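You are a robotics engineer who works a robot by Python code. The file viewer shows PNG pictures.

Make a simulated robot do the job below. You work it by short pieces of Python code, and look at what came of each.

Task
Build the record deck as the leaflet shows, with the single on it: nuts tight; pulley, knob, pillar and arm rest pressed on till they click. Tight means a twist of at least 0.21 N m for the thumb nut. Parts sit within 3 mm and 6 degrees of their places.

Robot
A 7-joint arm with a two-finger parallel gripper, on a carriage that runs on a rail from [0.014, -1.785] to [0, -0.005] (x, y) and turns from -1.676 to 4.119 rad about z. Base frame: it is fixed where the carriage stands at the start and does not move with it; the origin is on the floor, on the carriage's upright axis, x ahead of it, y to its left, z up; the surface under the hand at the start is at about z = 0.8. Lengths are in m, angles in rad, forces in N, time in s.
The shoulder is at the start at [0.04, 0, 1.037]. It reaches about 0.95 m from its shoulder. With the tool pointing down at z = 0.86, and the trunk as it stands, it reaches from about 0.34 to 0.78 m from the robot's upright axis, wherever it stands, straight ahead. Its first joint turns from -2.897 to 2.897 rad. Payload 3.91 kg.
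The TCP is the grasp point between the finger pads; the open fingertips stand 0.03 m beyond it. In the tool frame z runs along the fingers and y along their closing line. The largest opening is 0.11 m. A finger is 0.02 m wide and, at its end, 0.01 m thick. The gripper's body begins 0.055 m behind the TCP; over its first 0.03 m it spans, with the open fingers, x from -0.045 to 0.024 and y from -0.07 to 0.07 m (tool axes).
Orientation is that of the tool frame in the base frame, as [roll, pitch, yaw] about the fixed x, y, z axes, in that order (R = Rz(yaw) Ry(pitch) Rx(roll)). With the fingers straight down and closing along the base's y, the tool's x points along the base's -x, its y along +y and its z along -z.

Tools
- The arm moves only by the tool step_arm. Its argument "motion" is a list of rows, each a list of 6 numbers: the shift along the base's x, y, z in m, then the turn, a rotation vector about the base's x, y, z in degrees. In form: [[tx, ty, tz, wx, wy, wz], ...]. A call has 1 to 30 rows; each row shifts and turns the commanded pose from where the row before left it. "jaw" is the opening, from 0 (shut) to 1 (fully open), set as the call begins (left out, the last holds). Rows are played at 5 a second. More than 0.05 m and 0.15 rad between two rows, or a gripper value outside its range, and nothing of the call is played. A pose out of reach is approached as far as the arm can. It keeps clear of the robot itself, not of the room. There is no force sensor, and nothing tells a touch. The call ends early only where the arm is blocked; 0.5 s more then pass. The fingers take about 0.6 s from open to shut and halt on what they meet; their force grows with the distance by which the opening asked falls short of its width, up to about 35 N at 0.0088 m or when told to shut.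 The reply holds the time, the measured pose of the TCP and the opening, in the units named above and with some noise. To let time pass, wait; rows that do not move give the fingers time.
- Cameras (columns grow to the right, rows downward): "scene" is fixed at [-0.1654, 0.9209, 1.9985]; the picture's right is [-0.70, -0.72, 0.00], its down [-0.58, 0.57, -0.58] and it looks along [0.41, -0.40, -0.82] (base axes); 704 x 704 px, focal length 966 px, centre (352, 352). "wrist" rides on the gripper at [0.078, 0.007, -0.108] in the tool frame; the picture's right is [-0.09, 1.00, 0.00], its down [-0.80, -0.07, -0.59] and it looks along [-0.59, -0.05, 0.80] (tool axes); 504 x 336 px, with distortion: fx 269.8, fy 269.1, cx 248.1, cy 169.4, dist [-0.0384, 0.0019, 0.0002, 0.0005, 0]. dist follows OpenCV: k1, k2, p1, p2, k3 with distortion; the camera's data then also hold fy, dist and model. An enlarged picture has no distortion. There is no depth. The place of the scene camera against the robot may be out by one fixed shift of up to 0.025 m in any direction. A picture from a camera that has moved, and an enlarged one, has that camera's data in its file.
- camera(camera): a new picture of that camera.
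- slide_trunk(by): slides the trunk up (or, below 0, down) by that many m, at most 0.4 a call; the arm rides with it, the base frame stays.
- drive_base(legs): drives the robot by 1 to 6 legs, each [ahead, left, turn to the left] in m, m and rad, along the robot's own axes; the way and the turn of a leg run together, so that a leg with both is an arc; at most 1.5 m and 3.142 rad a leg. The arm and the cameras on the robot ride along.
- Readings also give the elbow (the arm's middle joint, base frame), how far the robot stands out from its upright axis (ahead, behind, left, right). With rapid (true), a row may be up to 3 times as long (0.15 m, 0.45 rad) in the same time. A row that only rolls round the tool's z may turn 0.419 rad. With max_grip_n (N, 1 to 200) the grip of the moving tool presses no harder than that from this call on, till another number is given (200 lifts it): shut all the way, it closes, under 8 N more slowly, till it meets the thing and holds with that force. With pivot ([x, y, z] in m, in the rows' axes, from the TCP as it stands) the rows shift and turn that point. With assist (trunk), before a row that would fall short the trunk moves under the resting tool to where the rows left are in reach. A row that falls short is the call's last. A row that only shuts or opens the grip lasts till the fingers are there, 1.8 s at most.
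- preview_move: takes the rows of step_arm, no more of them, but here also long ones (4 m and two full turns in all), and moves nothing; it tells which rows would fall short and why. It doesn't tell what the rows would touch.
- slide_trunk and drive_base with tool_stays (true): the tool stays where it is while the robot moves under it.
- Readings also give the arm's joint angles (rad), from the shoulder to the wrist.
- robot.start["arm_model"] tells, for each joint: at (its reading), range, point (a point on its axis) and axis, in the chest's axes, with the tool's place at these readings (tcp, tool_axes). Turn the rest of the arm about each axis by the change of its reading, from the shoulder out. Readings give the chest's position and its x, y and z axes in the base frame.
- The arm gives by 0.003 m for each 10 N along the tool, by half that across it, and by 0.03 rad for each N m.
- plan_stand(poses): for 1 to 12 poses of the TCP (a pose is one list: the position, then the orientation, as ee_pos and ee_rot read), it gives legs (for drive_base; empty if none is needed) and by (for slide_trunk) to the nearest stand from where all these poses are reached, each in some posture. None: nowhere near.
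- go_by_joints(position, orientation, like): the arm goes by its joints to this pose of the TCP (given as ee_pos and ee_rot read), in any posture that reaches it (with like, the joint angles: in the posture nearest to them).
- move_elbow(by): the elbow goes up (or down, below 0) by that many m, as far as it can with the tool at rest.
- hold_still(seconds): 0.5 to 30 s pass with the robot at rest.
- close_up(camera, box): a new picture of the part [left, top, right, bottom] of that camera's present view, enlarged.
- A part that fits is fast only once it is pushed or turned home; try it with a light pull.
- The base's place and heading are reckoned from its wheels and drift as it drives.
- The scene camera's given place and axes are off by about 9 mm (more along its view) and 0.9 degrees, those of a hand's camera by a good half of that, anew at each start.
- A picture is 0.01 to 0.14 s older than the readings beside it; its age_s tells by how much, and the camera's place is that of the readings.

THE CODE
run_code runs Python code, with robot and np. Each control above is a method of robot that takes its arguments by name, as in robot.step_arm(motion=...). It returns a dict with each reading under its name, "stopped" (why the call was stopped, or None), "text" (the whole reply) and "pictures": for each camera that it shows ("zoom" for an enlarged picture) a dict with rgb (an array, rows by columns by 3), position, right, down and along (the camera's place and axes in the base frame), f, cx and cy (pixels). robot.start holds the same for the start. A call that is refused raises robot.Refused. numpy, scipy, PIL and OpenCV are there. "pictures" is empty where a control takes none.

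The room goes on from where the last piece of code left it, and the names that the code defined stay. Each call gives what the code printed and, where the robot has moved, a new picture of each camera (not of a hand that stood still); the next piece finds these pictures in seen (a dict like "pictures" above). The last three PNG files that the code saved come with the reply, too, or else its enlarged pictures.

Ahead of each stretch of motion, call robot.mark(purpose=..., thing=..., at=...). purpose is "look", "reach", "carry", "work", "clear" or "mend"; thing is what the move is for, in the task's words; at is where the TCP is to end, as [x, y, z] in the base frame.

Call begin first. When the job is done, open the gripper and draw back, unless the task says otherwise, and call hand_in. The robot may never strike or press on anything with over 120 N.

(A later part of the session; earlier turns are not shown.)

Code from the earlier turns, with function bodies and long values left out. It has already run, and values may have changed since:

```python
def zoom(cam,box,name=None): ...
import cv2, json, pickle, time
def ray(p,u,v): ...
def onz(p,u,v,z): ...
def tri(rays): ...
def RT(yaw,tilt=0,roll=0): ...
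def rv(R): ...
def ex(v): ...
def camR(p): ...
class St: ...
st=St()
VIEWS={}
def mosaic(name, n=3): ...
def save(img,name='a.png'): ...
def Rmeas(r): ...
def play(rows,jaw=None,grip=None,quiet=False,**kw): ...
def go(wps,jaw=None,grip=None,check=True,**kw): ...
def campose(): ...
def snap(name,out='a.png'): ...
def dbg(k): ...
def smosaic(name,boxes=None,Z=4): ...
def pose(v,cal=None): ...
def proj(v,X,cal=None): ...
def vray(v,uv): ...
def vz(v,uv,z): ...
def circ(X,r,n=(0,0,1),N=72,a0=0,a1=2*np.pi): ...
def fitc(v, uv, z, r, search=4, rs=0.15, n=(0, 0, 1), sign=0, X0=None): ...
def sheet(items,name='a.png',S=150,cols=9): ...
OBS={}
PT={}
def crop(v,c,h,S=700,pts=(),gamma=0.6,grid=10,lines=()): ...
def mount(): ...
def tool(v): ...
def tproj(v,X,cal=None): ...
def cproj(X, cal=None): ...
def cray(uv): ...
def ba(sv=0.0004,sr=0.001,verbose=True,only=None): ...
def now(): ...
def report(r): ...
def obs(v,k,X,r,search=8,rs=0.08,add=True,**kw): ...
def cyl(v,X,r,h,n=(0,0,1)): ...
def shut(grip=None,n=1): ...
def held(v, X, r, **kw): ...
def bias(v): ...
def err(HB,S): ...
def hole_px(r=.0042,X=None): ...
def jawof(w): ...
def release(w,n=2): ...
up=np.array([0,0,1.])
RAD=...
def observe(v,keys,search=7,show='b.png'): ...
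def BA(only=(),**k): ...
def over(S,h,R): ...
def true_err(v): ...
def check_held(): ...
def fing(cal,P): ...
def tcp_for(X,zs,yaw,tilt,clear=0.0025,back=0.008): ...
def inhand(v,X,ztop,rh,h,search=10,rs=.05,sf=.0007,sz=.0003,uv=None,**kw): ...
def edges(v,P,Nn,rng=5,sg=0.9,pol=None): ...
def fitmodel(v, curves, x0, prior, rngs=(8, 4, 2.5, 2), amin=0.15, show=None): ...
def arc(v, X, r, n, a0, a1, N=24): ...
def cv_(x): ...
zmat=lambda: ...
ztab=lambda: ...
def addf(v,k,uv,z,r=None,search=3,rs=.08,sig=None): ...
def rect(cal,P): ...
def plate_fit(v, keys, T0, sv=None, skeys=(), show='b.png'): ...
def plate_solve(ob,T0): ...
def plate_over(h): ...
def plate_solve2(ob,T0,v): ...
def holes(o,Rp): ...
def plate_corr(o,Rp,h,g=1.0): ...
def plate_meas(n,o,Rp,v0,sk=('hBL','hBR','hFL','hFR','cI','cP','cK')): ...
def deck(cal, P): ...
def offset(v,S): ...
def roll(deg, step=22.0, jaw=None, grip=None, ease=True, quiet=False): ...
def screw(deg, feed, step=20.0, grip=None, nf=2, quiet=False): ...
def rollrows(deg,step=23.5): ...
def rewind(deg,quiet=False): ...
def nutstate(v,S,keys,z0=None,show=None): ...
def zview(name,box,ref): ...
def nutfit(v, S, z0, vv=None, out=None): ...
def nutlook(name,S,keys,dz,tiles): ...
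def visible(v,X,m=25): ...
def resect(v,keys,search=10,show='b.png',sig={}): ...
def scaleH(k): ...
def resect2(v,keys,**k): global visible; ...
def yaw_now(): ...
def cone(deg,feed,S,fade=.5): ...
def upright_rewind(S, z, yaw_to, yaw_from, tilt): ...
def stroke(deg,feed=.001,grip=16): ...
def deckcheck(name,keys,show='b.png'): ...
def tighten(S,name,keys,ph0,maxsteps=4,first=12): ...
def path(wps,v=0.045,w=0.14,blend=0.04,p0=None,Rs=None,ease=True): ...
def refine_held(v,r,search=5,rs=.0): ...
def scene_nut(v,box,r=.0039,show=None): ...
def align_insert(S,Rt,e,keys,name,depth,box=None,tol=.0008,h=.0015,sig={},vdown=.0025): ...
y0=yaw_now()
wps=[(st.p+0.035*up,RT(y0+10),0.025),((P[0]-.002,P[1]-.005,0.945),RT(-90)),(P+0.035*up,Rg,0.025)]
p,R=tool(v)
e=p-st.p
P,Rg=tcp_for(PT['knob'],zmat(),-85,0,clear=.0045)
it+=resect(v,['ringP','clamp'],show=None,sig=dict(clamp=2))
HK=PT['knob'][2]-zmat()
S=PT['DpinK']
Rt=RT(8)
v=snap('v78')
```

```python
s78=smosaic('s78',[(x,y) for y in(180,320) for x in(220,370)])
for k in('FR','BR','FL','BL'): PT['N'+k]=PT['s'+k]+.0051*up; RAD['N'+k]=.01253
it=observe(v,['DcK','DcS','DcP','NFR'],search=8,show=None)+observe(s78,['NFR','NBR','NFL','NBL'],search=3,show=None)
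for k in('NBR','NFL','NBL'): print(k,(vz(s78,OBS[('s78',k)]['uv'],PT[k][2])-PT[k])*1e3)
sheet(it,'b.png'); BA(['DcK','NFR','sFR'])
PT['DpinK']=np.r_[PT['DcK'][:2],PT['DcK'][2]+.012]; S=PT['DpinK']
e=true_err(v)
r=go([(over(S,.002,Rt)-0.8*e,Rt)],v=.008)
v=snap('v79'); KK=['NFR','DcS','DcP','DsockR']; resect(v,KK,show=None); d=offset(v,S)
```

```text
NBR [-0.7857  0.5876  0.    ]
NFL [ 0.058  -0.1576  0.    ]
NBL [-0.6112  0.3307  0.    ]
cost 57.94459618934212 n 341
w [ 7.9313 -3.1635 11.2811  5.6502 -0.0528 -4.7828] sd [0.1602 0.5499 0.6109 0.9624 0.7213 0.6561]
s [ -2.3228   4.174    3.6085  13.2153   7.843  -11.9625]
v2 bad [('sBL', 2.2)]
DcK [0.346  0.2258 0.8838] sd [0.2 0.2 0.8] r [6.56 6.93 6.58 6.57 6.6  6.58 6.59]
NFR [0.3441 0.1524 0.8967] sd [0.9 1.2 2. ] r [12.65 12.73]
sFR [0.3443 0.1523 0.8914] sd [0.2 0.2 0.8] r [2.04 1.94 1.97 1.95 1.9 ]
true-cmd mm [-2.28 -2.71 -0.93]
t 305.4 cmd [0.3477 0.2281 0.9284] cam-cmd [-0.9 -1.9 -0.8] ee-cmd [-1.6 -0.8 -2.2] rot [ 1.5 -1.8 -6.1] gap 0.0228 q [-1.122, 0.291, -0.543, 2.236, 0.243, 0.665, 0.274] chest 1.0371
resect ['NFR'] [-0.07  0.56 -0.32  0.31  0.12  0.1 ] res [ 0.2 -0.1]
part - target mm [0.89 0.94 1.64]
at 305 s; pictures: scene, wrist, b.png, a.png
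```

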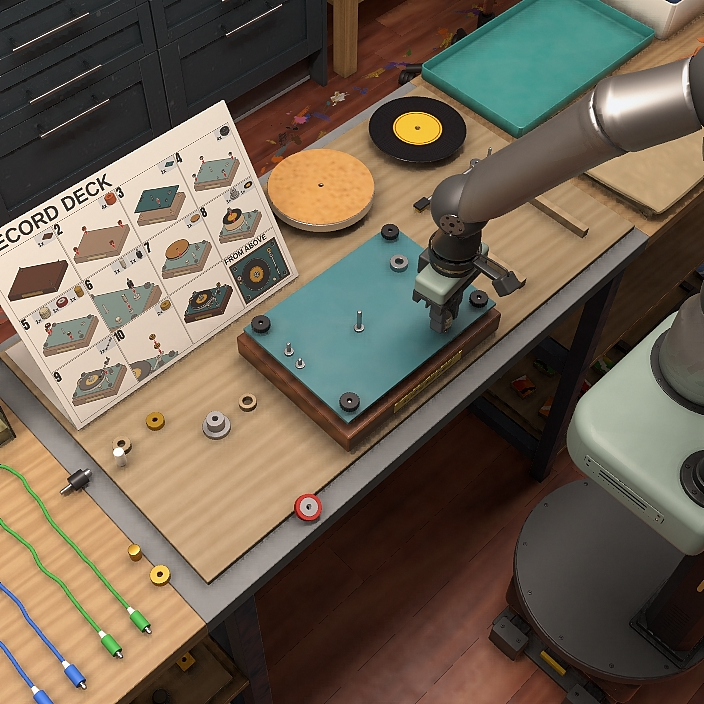

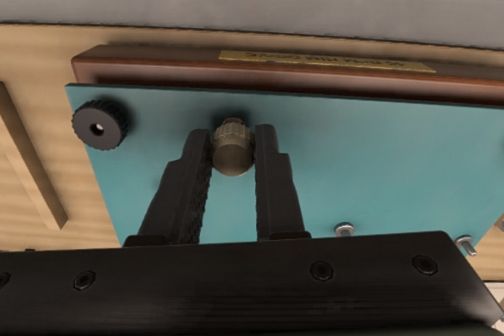

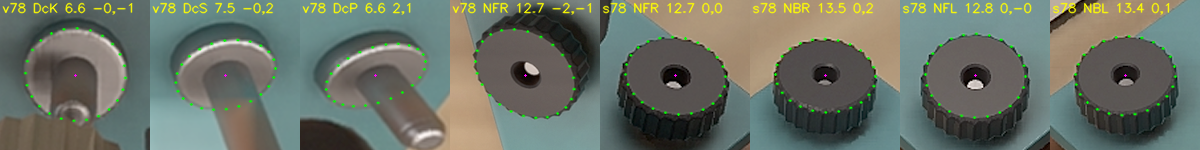

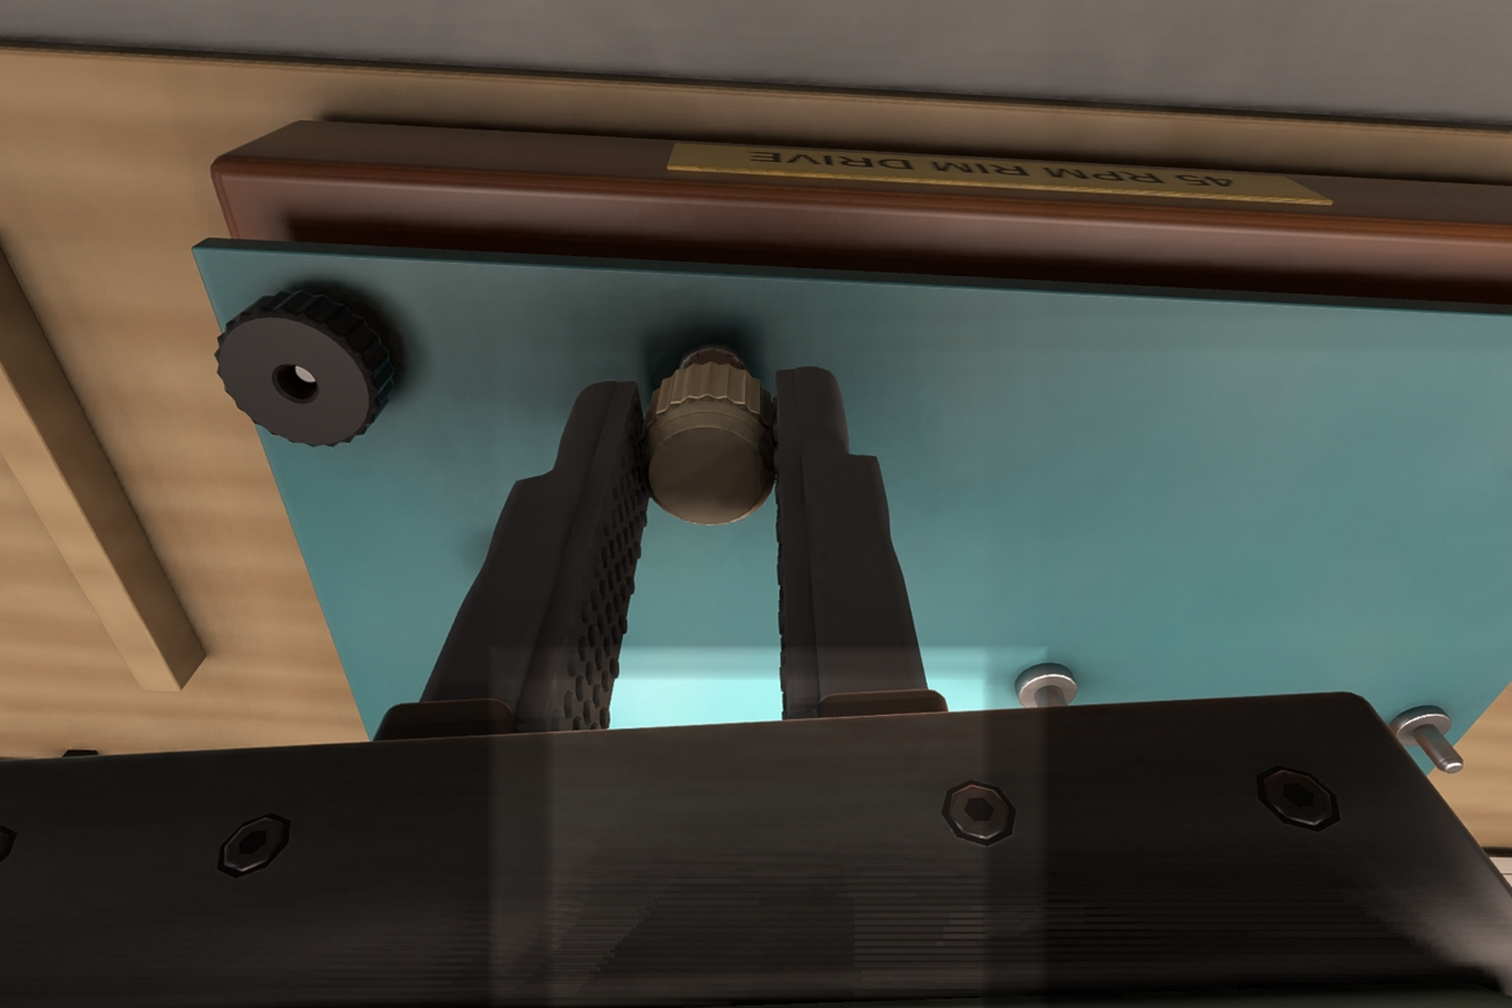

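```python
resect2(v,['NFR','DcS','DcP'],show=None); d=offset(v,S)
corr=-np.r_[d[:2],0]*.85
r=go([(st.p+corr-.0005*up,Rt),(st.p+corr-(d[2]+.012)*up,Rt)],v=.003,blend=.0005)
def heldshift(v,r):
    p,R=tool(v); f=fitc(v,None,None,r,X0=p+R@st.H,n=R@st.n,search=10,rs=0); d=f['uv']-st.huv; print('held shift px',np.round(d,1)); return d
v=snap('v80'); resect2(v,['NFR'],show=None); d=offset(v,S); heldshift(v,.00966)
print('lag z',(tool(v)[0]-st.p)*1e3)
```

```text
resect ['NFR', 'DcS', 'DcP'] [ 0.17  0.38 -0.79 -0.21  0.21  0.11] res [ 0.1  0.   0.4  0.1 -0.3 -0.2]
part - target mm [1.11 0.68 1.16]
t 307.0 cmd [0.3468 0.2275 0.9153] cam-cmd [-1.1 -1.6 -0.5] ee-cmd [-2.3 -1.7 -0.8] rot [ 0.4 -2.6 -8. ] gap 0.0228 q [-1.11, 0.318, -0.527, 2.246, 0.264, 0.634, 0.26] chest 1.0372
resect ['NFR'] [ 0.    0.04 -0.03  0.03  0.01  0.01] res [ 0. -0.]
part - target mm [ -0.12   0.09 -10.9 ]
held shift px [-0.8  0.4]
lag z [-1.0734 -1.5066 -0.4794]
at 307 s; pictures: scene, wrist, a.png
```

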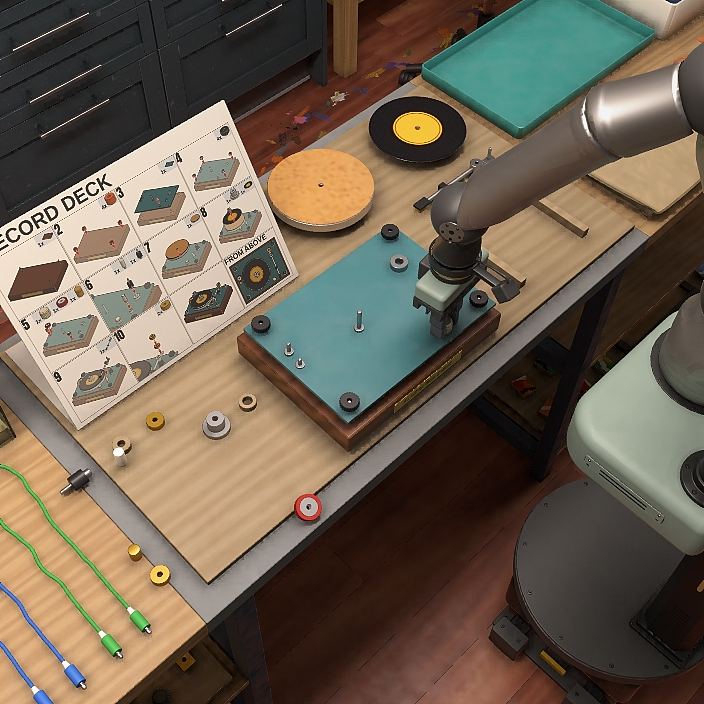

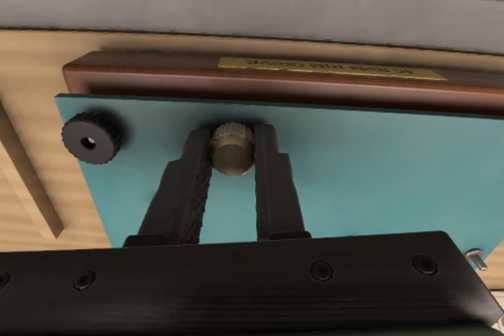

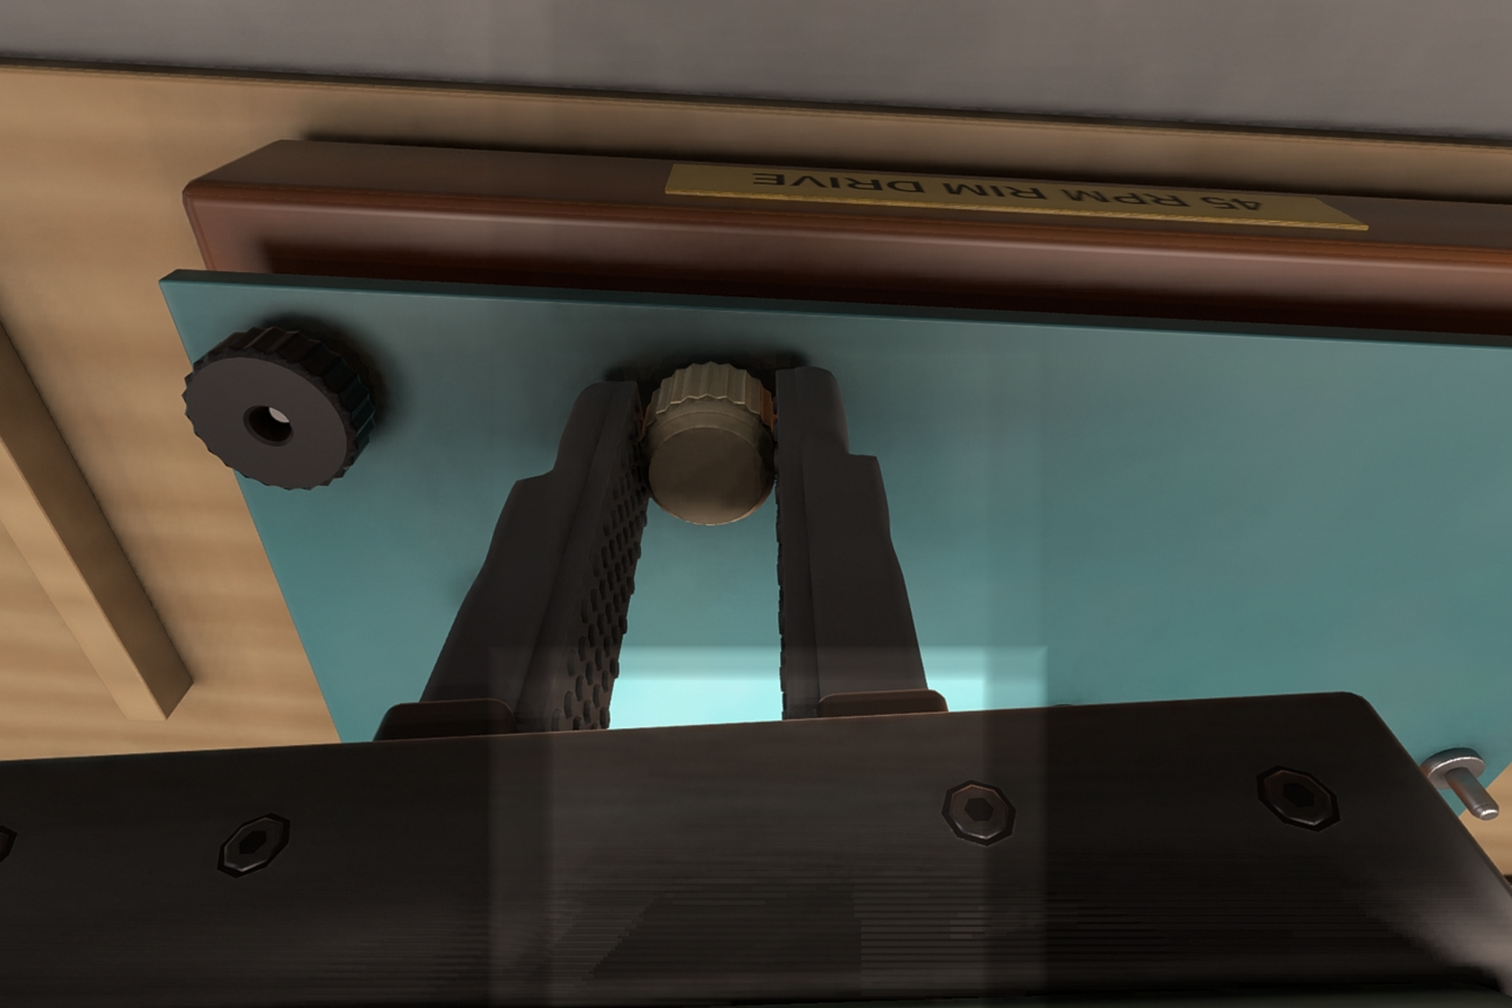

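```python
robot.mark(purpose='work',thing='knob',at=list(st.p-.001*up))
z_touch=st.p[2]
r=go([(st.p-.007*up,Rt)],v=.002)
def seat(name,keys,S,rr):
    v=snap(name,None); resect2(v,keys,show=None); d=offset(v,S); s=heldshift(v,rr); p,R=tool(v)
    f=st.huv+s; Y,er=tri([vray(v,f),(S,up)]); print('top z by axis %.4f'%Y[2],'miss %.2f'%(er[0]*2e3),'lag',np.round((p-st.p)*1e3,1)); return v,Y[2]
v,zt=seat('v81',['NFR','DcP'],S,.00966); print('expected top',PT['DcK'][2]+HK)
save(crop(v,(710,440),150,S=500,gamma=.6,grid=0),'a.png')
```

```text
t 308.3 cmd [0.3468 0.2275 0.9083] cam-cmd [-1.3 -1.8  7.2] ee-cmd [-2.2 -1.8  6.2] rot [ 0.5 -3.1 -6.4] gap 0.0228 q [-1.105, 0.319, -0.524, 2.244, 0.267, 0.635, 0.253] chest 1.0381
resect ['NFR', 'DcP'] [ 0.24  0.19 -0.94 -0.35  0.25  0.33] res [ 0.1  0.2 -0.1 -0.3]
part - target mm [ -0.15  -0.06 -11.19]
held shift px [-0.8  0.4]
top z by axis 0.9036 miss 0.18 lag [-1.1 -1.6  6.2]
expected top 0.9027829004836544
at 308 s; pictures: scene, wrist, a.png
```

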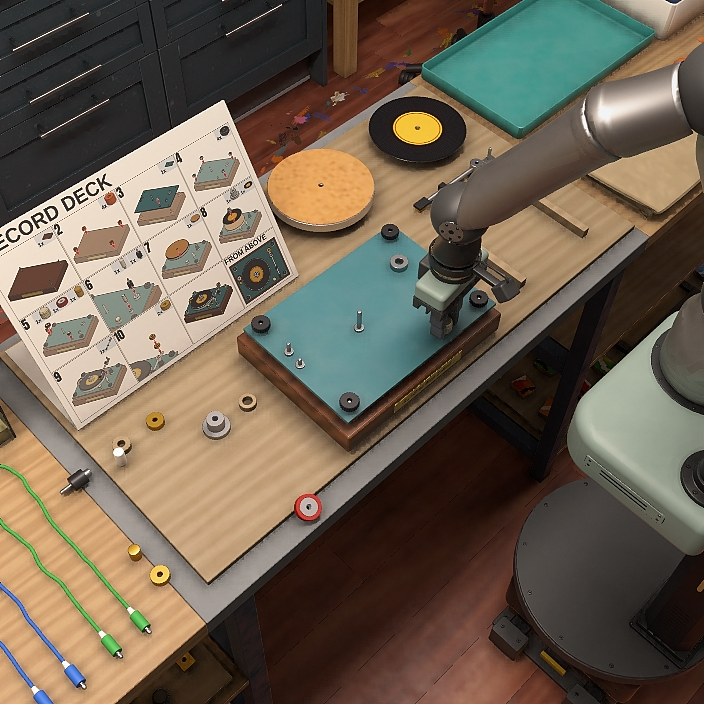

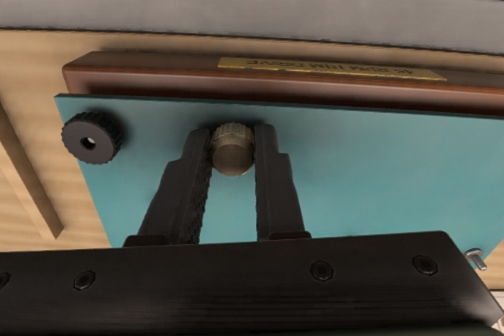

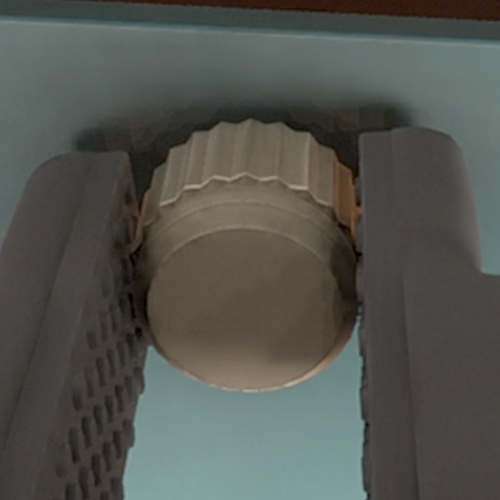

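```python
def shift_between(a,b,c,h=60):
    A=cv2.cvtColor(a['rgb'],cv2.COLOR_RGB2GRAY).astype(np.float32); B=cv2.cvtColor(b['rgb'],cv2.COLOR_RGB2GRAY).astype(np.float32)
    x,y=int(c[0]),int(c[1]); t=A[y-h:y+h,x-h:x+h]; m=25; res=cv2.matchTemplate(B[y-h-m:y+h+m,x-h-m:x+h+m],t,cv2.TM_CCOEFF_NORMED)
    j,i=np.unravel_index(res.argmax(),res.shape); sub=lambda l,c,r:(l-r)/(2*(l-2*c+r))
    return np.round([i-m+sub(*res[j,i-1:i+2]),j-m+sub(*res[j-1:j+2,i])],2)
for c in[(270,420),(170,280),(1380,215),(1450,780)]: print(c,shift_between(VIEWS['v80'],VIEWS['v81'],c,h=30))
r=go([(np.r_[st.p[:2],z_touch+.0035],Rt)],v=.004)
v,zt=seat('v82',['NFR','DcP'],S,.00966)
for c in[(270,420),(170,280),(1380,215),(1450,780)]: print(c,shift_between(VIEWS['v81'],VIEWS['v82'],c,h=30))
```

```text
(270, 420) [-0.35  0.22]
(170, 280) [-0.42 -0.02]
(1380, 215) [-1.38  0.3 ]
(1450, 780) [-0.72 -0.1 ]
t 309.4 cmd [0.3468 0.2275 0.9188] cam-cmd [-1.3 -1.8 -3.3] ee-cmd [-2.2 -1.7 -4.3] rot [-1.2 -2.2 -6. ] gap 0.0228 q [-1.107, 0.316, -0.524, 2.246, 0.262, 0.637, 0.258] chest 1.0366
resect ['NFR', 'DcP'] [ 0.29  0.19 -0.94 -0.39  0.24  0.37] res [ 0.1  0.2 -0.1 -0.3]
part - target mm [ -0.13  -0.06 -11.17]
held shift px [-1.   0.3]
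top z by axis 0.9037 miss 0.17 lag [-1.1 -1.6 -4.2]
(270, 420) [ 0.17 -0.92]
(170, 280) [ 0.92 -0.78]
(1380, 215) [0.62 0.96]
(1450, 780) [0.51 1.61]
at 309 s; pictures: scene, wrist, 1399_zoom.png, 1400_zoom.png, 1401_zoom.png
```

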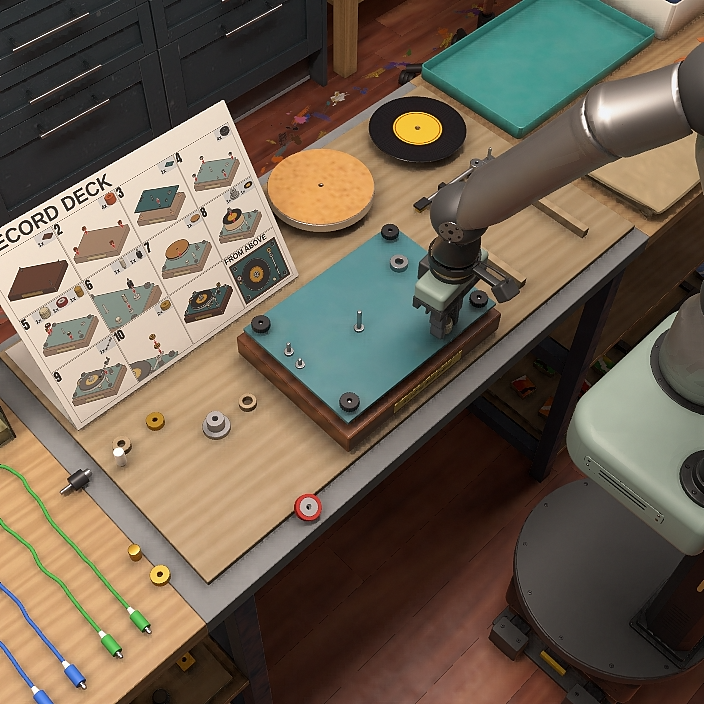

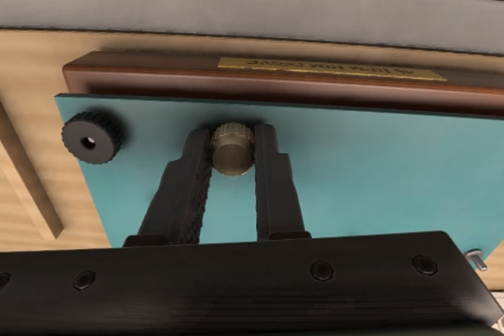

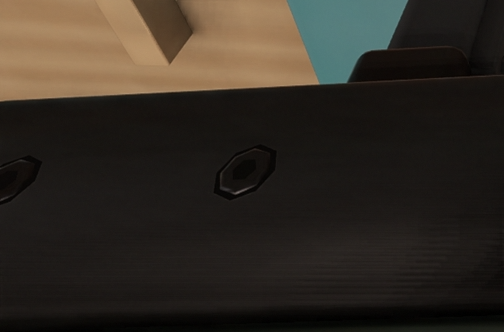

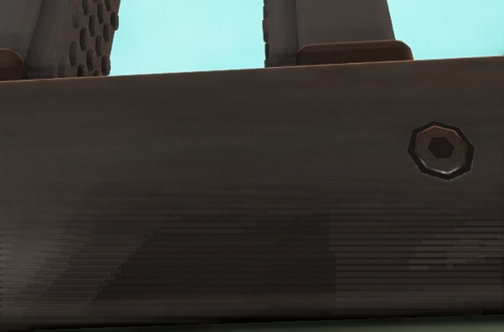

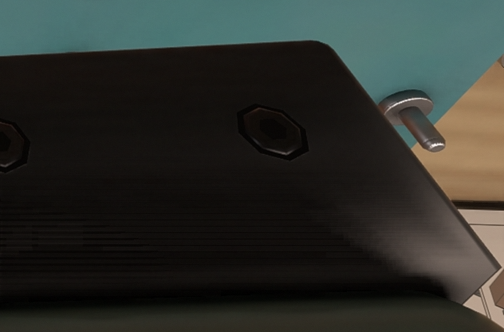

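```python
PT['KN']=np.r_[PT['DcK'][:2],0.9036]; RAD['KN']=.0098
robot.mark(purpose='clear',thing='knob',at=list(st.p+[0,0,.05]))
release(0.032)
P,Rg=tcp_for(PT['pulley'],ztab(),64,28,clear=.003)
robot.mark(purpose='reach',thing='pulley',at=list(P))
W=P-.205*Rg[:,2]; print(P,np.linalg.norm(W-[.039,0,1.037]),PT['pulley'],ztab())
wps=[(st.p+0.05*up,RT(12),0.03),((0.37,0.58,0.96),RT(52,20)),(P+0.08*up+[-.004,-.008,0],Rg),(P+0.033*up,Rg,0.025)]
r=go(wps,w=.14)
v=snap('v83')
```

```text
[0.4007 0.7382 0.8335] 0.7261521759362682 [0.4048 0.7464 0.8227] 0.8018082725234515
t 314.1 cmd [0.4007 0.7382 0.8665] cam-cmd [ 0.1 -0.8 -2. ] ee-cmd [-0.7 -1.  -0.8] rot [ 2.9  2.4 -3.9] gap 0.0316 q [-1.173, 1.241, -0.178, 0.663, 0.222, 0.757, -0.08] chest 1.0371
at 314 s; pictures: scene, wrist, a.png
```

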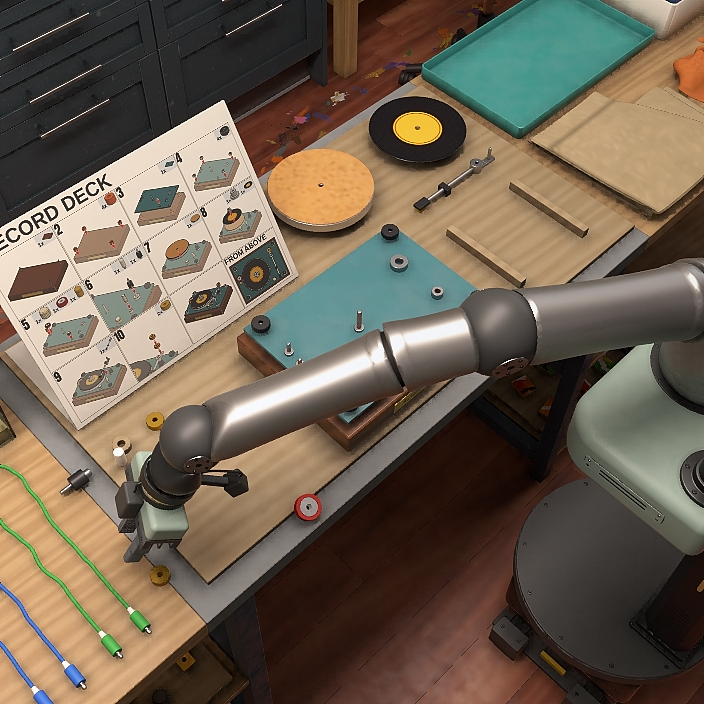

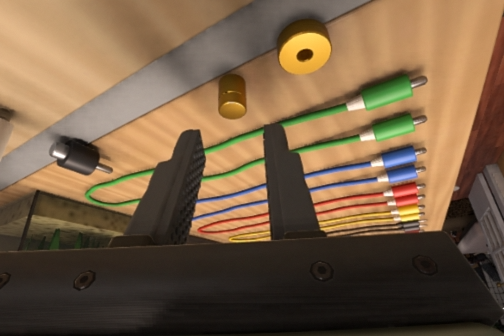

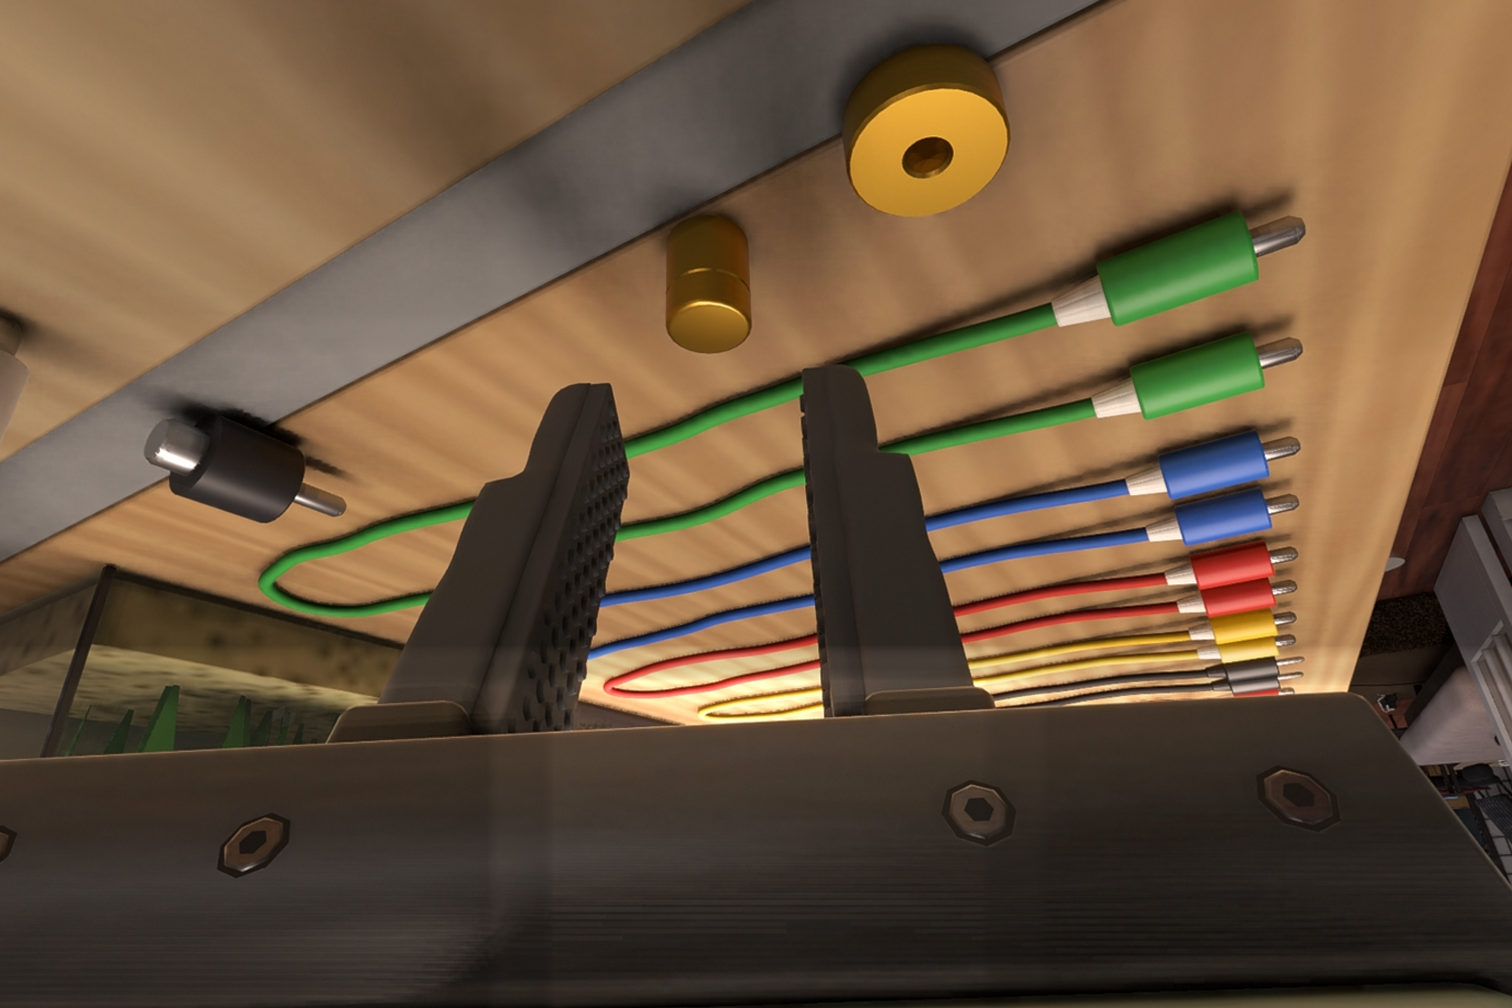

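```python
it=observe(v,['pulley','cw2'],search=12,show=None); OBS[('v83','cw2')]['sig']=2.
BA(['pulley','cw2']); p,R=tool(v); e=p-st.p; print(e*1e3,ztab())
t0=crop(v,(708,290),90,S=400,lines=cyl(v,PT['pulley'],.008,PT['pulley'][2]-ztab()),gamma=.6,grid=0)
P,Rg=tcp_for(PT['pulley'],ztab(),64,28,clear=.0035)
r=go([(P-0.6*e,Rg)],v=0.012)
r=shut(200)
v=snap('v84')
it+=resect(v,['cw2'],show=None,sig=dict(cw2=2))
HP=PT['pulley'][2]-ztab()
it.append(inhand(v,PT['pulley'],PT['pulley'][2],.0076,HP,rs=0.02,search=12,sf=.0005)); sheet(it,'b.png'); print(HP); save(t0,'c.png')
```

```text
cost 59.72268295910554 n 345
w [ 7.9494 -3.3026 11.5031  5.8162 -0.1379 -4.8259] sd [0.1592 0.5377 0.5902 0.9569 0.7113 0.6468]
s [ -2.4953   4.3818   4.0295  13.2632   7.971  -11.9849]
v2 bad [('sBL', 2.2)]
cw2 [0.3591 0.7411 0.8112] sd [0.3 0.4 0.8] r [3.9  4.03 3.37 3.28 3.49 4.05]
pulley [0.4048 0.7463 0.8224] sd [0.3 0.3 0.8] r [7.78 7.59 7.68 7.63 7.35 7.62]
[-0.1433 -0.1474 -1.3519] 0.8014850356828728
t 315.4 cmd [0.4008 0.738  0.8348] cam-cmd [-2.3  0.3 -1.6] ee-cmd [-2.1 -0.5 -0.3] rot [ 3.5  1.4 -2.8] gap 0.0316 q [-1.173, 1.283, -0.171, 0.665, 0.22, 0.714, -0.08] chest 1.0371
t 316.0 cmd [0.4008 0.738  0.8348] cam-cmd [-2.1  0.3 -1.7] ee-cmd [-2.  -0.6 -0.4] rot [ 3.3  1.  -2.9] gap 0.0146 q [-1.173, 1.283, -0.173, 0.665, 0.22, 0.714, -0.08] chest 1.0371
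resect ['cw2'] [ 0.68  0.14  0.35  0.16 -0.15 -0.16] res [-0.2  0.4]
held [709.082  478.4591] r 7.6 moved mm [-1.1  0.  -0.3] H [-0.0025 -0.0004  0.0143] n [-0.4719  0.0023 -0.8816]
0.020902570254141883
at 316 s; pictures: scene, wrist, a.png, b.png, c.png
```

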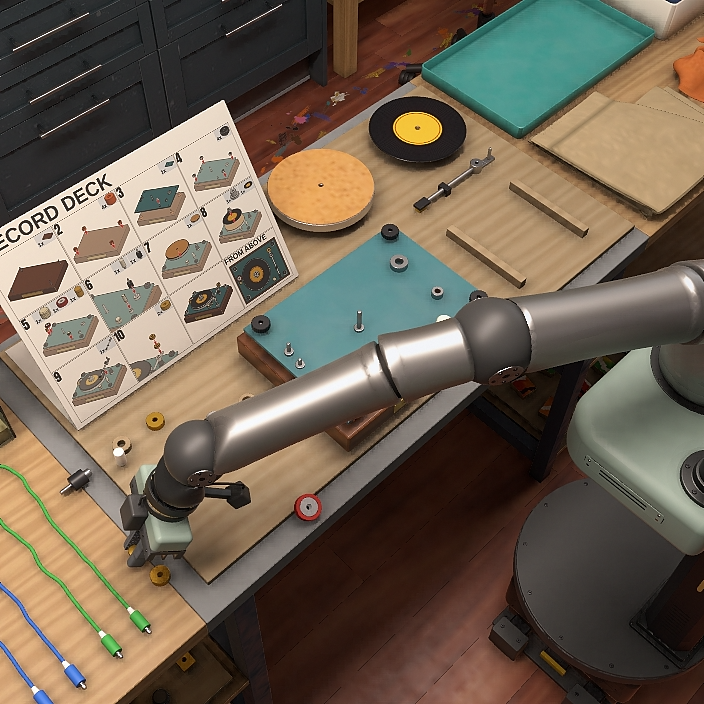

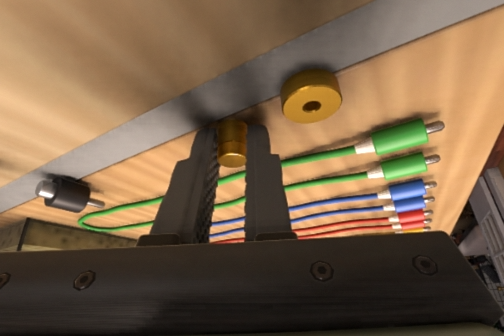

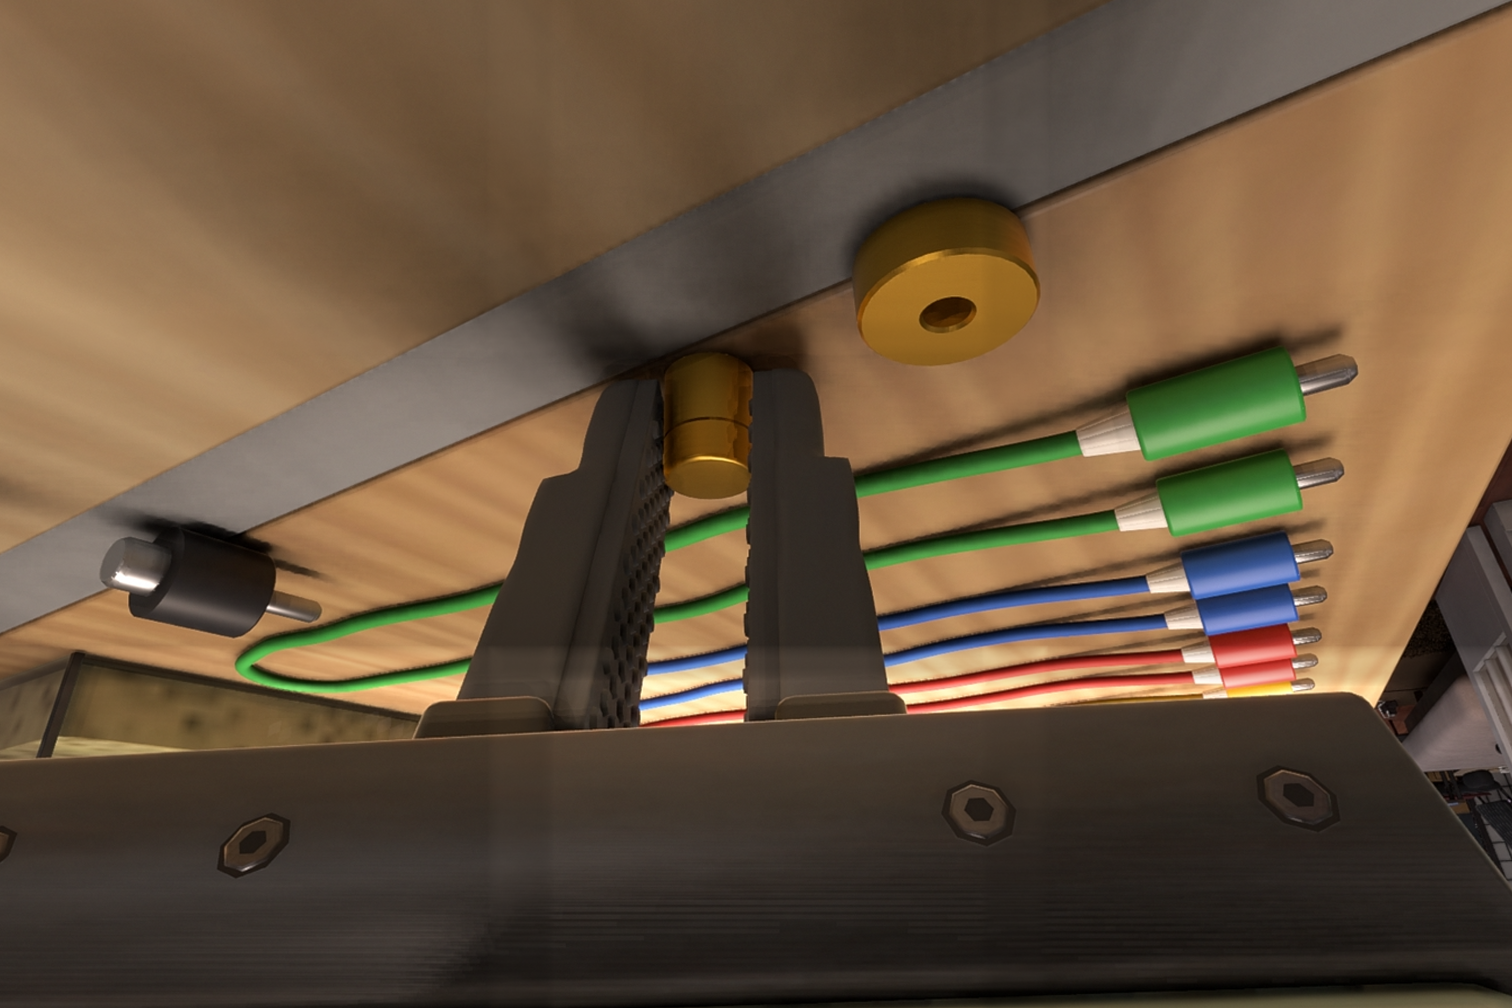

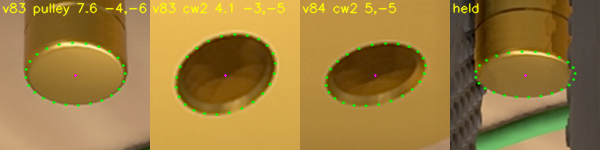

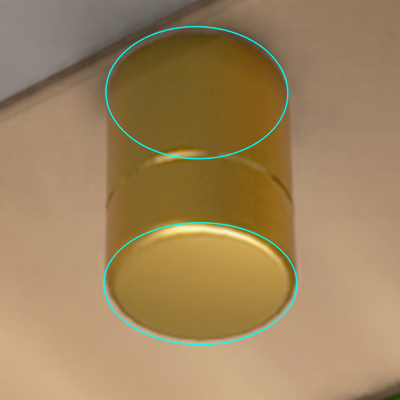

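```python
S=np.r_[PT['DcP'][:2],PT['DcP'][2]+.012]; Rt=RT(12,28)
robot.mark(purpose='carry',thing='pulley',at=list(over(S,-.012,Rt)))
r=go([(st.p+0.07*up+[-.003,-.006,0],st.R,0.03),((0.41,0.58,0.965),RT(40,28)),(over(S,.036,Rt)+[-.002,.012,0],Rt),(over(S,.014,Rt),Rt,0.02)],w=.14)
v=snap('v85')
```

```text
t 319.1 cmd [0.433  0.4177 0.9421] cam-cmd [-1.8  1.3 -0.2] ee-cmd [-1.3  0.9 -1.7] rot [-1.8 -3.8 -7.5] gap 0.0146 q [-1.485, 0.62, -0.724, 1.857, 0.18, 0.419, 0.586] chest 1.0369
at 319 s; pictures: scene, wrist, a.png
```

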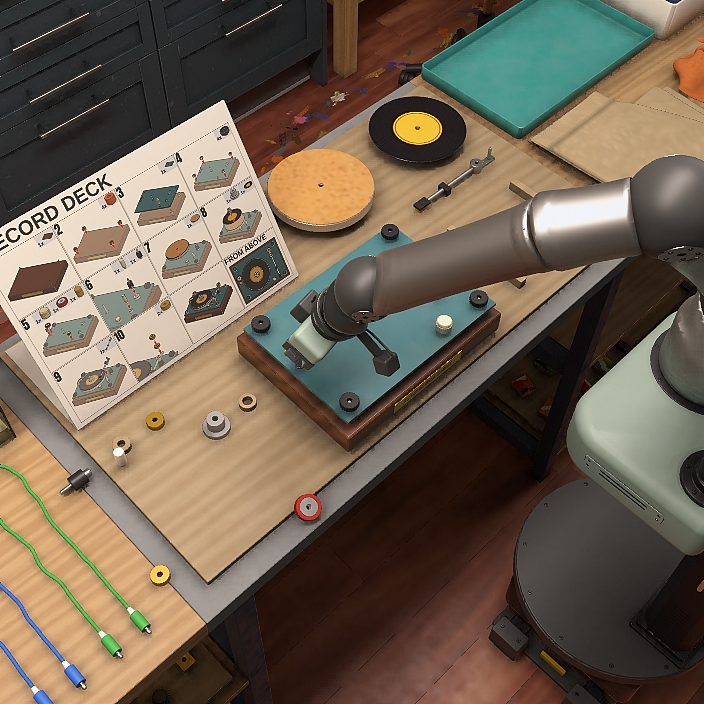

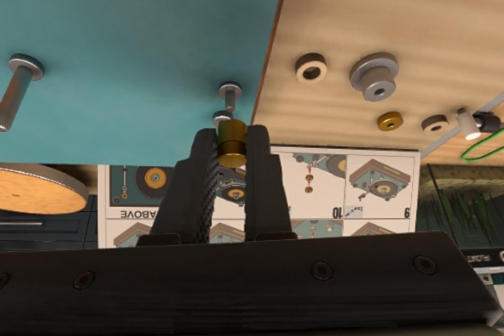

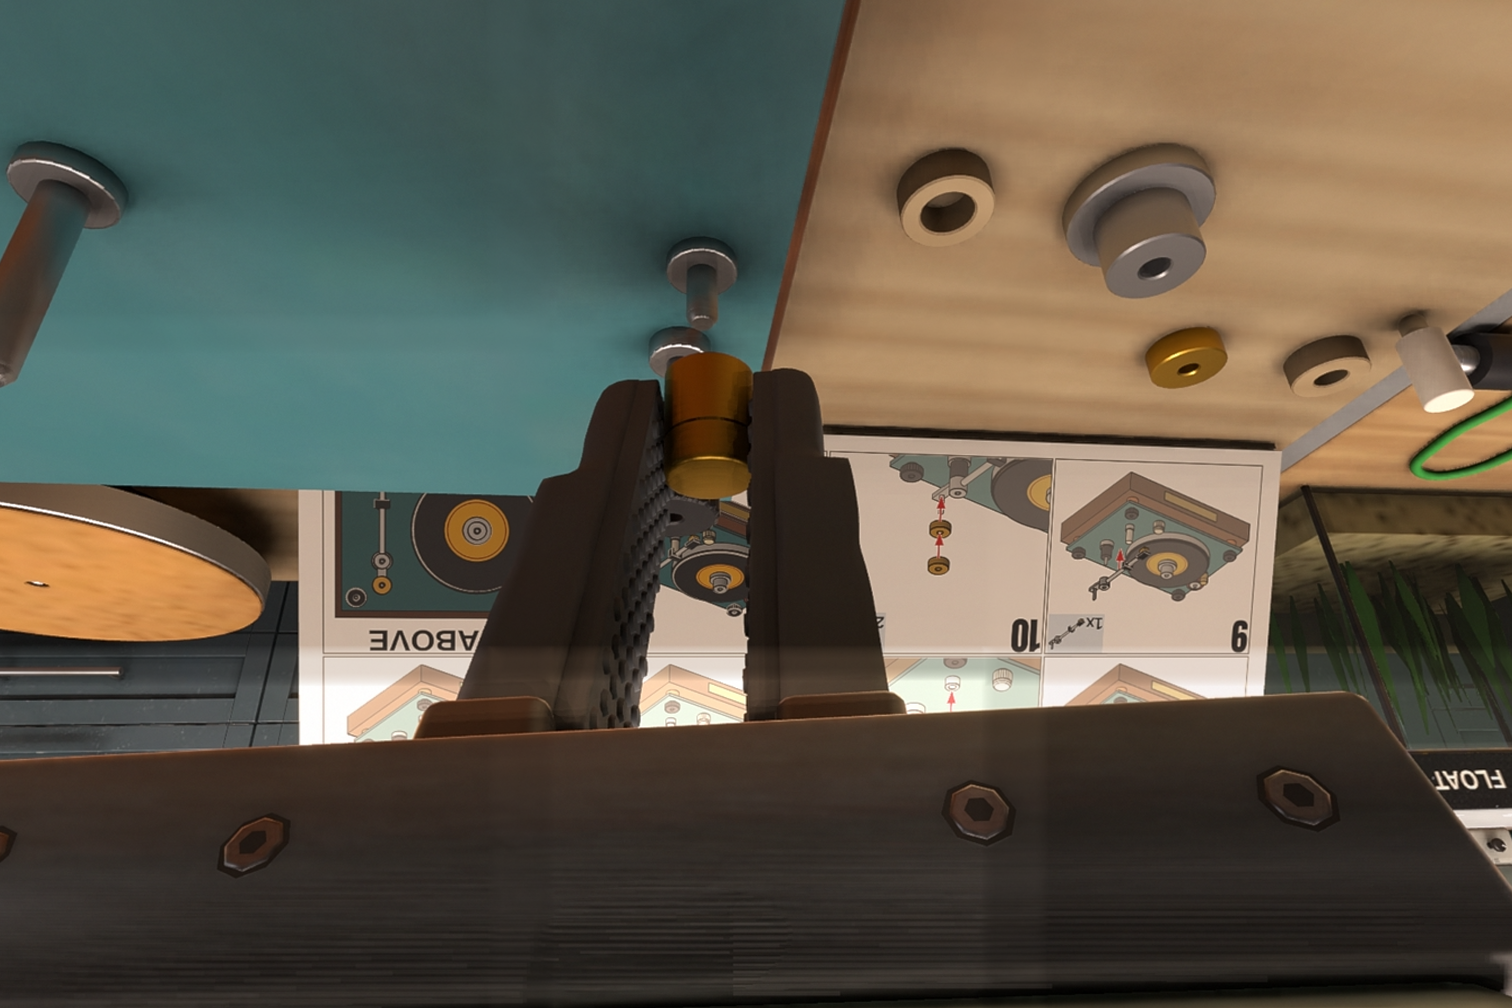

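```python
it=observe(v,['DcP','DcS','ringP','ringR','rest','clamp','cw1'],search=10,show=None)
for k in('clamp','cw1','rest'): OBS[('v85',k)]['sig']=1.5
BA(['DcP','DcS']); sheet(it,'b.png')
S=np.r_[PT['DcP'][:2],PT['DcP'][2]+.012]
inhand(VIEWS['v84'],PT['pulley'],PT['pulley'][2],.0076,HP,rs=0.02,search=12,sf=.0005)
p,R=tool(v); Xh=p+R@st.H; n=R@st.n
def cv_(x):
    nn=ex([x[3],x[4],0])@n; X=x[:3]
    return [arc(v,X-(x[5])*nn,.008,nn,-85,85,40),arc(v,X,.0078,nn,115,245)]
x=fitmodel(v,cv_,np.r_[Xh,0,0,HP-.0004],lambda x:np.r_[x[3:5]/.01,(x[5]-HP+.0004)/.0005,(x[:3]-Xh)/.001],rngs=(4,3,2,1.5)); print((x[:3]-Xh)*1e3,x[3:])
save(crop(v,(708,400),150,S=600,lines=[l for _,l in st.fit['lines']]+cyl(v,S-.001*up,.0028,.011),gamma=.6),'a.png')
e=true_err(v)
```

```text
cost 61.300594423097166 n 359
w [ 7.9315 -3.2979 11.4845  5.7263 -0.091  -4.871 ] sd [0.154  0.4909 0.5319 0.9192 0.684  0.6195]
s [ -2.3654   4.2206   3.8954  13.179    7.8796 -12.0082]
v2 bad [('sBL', 2.2)]
DcP [0.4418 0.4191 0.8838] sd [0.2 0.2 0.7] r [6.59 6.59 6.63 6.63 6.63 6.8 ]
DcS [0.4312 0.3136 0.885 ] sd [0.2 0.2 0.7] r [7.13 7.13 7.43 7.37]
held [709.0443 478.4355] r 7.66 moved mm [-1.8 -0.2 -0.7] H [-0.0025 -0.0004  0.0142] n [-0.4717  0.0024 -0.8817]
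edge med px 0.18 inl 0.94 sd [ 1.24  0.16  0.49  7.72 22.56  0.29]
[ 0.9028  0.0763 -0.9126] [ 0.0147 -0.0388  0.0201]
true-cmd mm [-1.66  0.87 -1.07]
at 319 s; pictures: b.png, a.png
```

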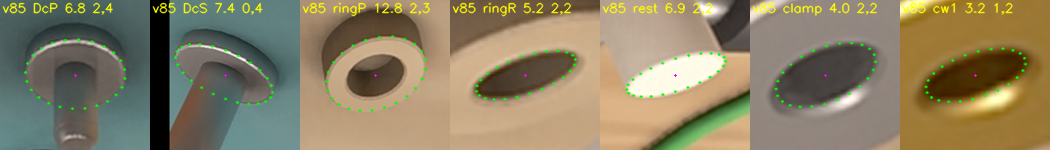

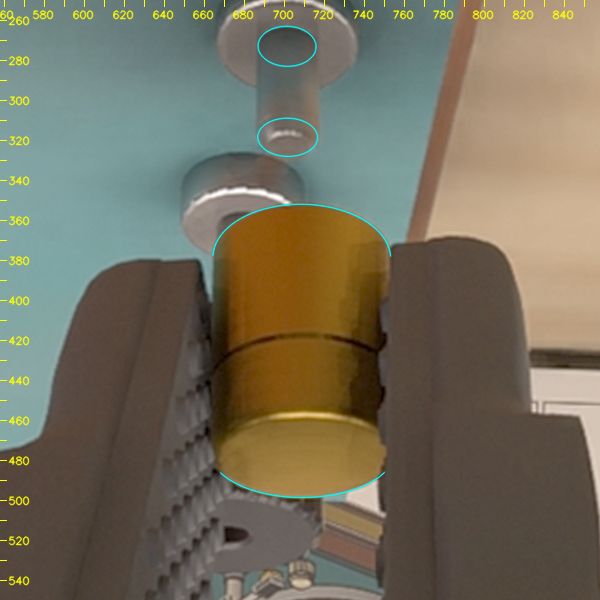

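```python
import inspect
Rt=RT(12,28)
S=np.r_[PT['DcP'][:2],PT['DcP'][2]+.012]
print(S, over(S,.002,Rt)-0.8*e)
robot.mark(purpose='carry',thing='pulley',at=list(over(S,-.011,Rt)))
r=go([(over(S,.002,Rt)-0.8*e,Rt)],v=.005)
v=snap('v86'); it=resect(v,['DcP','DcS','ringP','ringR','clamp','NBL','NFL','DcI']); d=offset(v,S); true_err(v)
```

```text
[0.4418 0.4191 0.8958] [0.4343 0.417  0.931 ]
t 320.1 cmd [0.4343 0.417  0.931 ] cam-cmd [-1.6  0.  -2.4] ee-cmd [-1.4 -0.4 -2.3] rot [-2.5 -1.8 -8. ] gap 0.0146 q [-1.466, 0.637, -0.705, 1.864, 0.188, 0.391, 0.579] chest 1.0369
resect ['DcP', 'DcS', 'ringP', 'ringR', 'clamp'] [ 0.56 -0.01  0.08  1.12 -0.35 -0.31] res [-0.1  0.7  0.2 -0.6  0.1 -0.2  0.5 -0.1 -0.6  0.6]
part - target mm [ 0.43 -0.78  0.66]
true-cmd mm [-0.9  -0.09 -2.2 ]
at 320 s; pictures: scene, wrist, a.png, b.png
```

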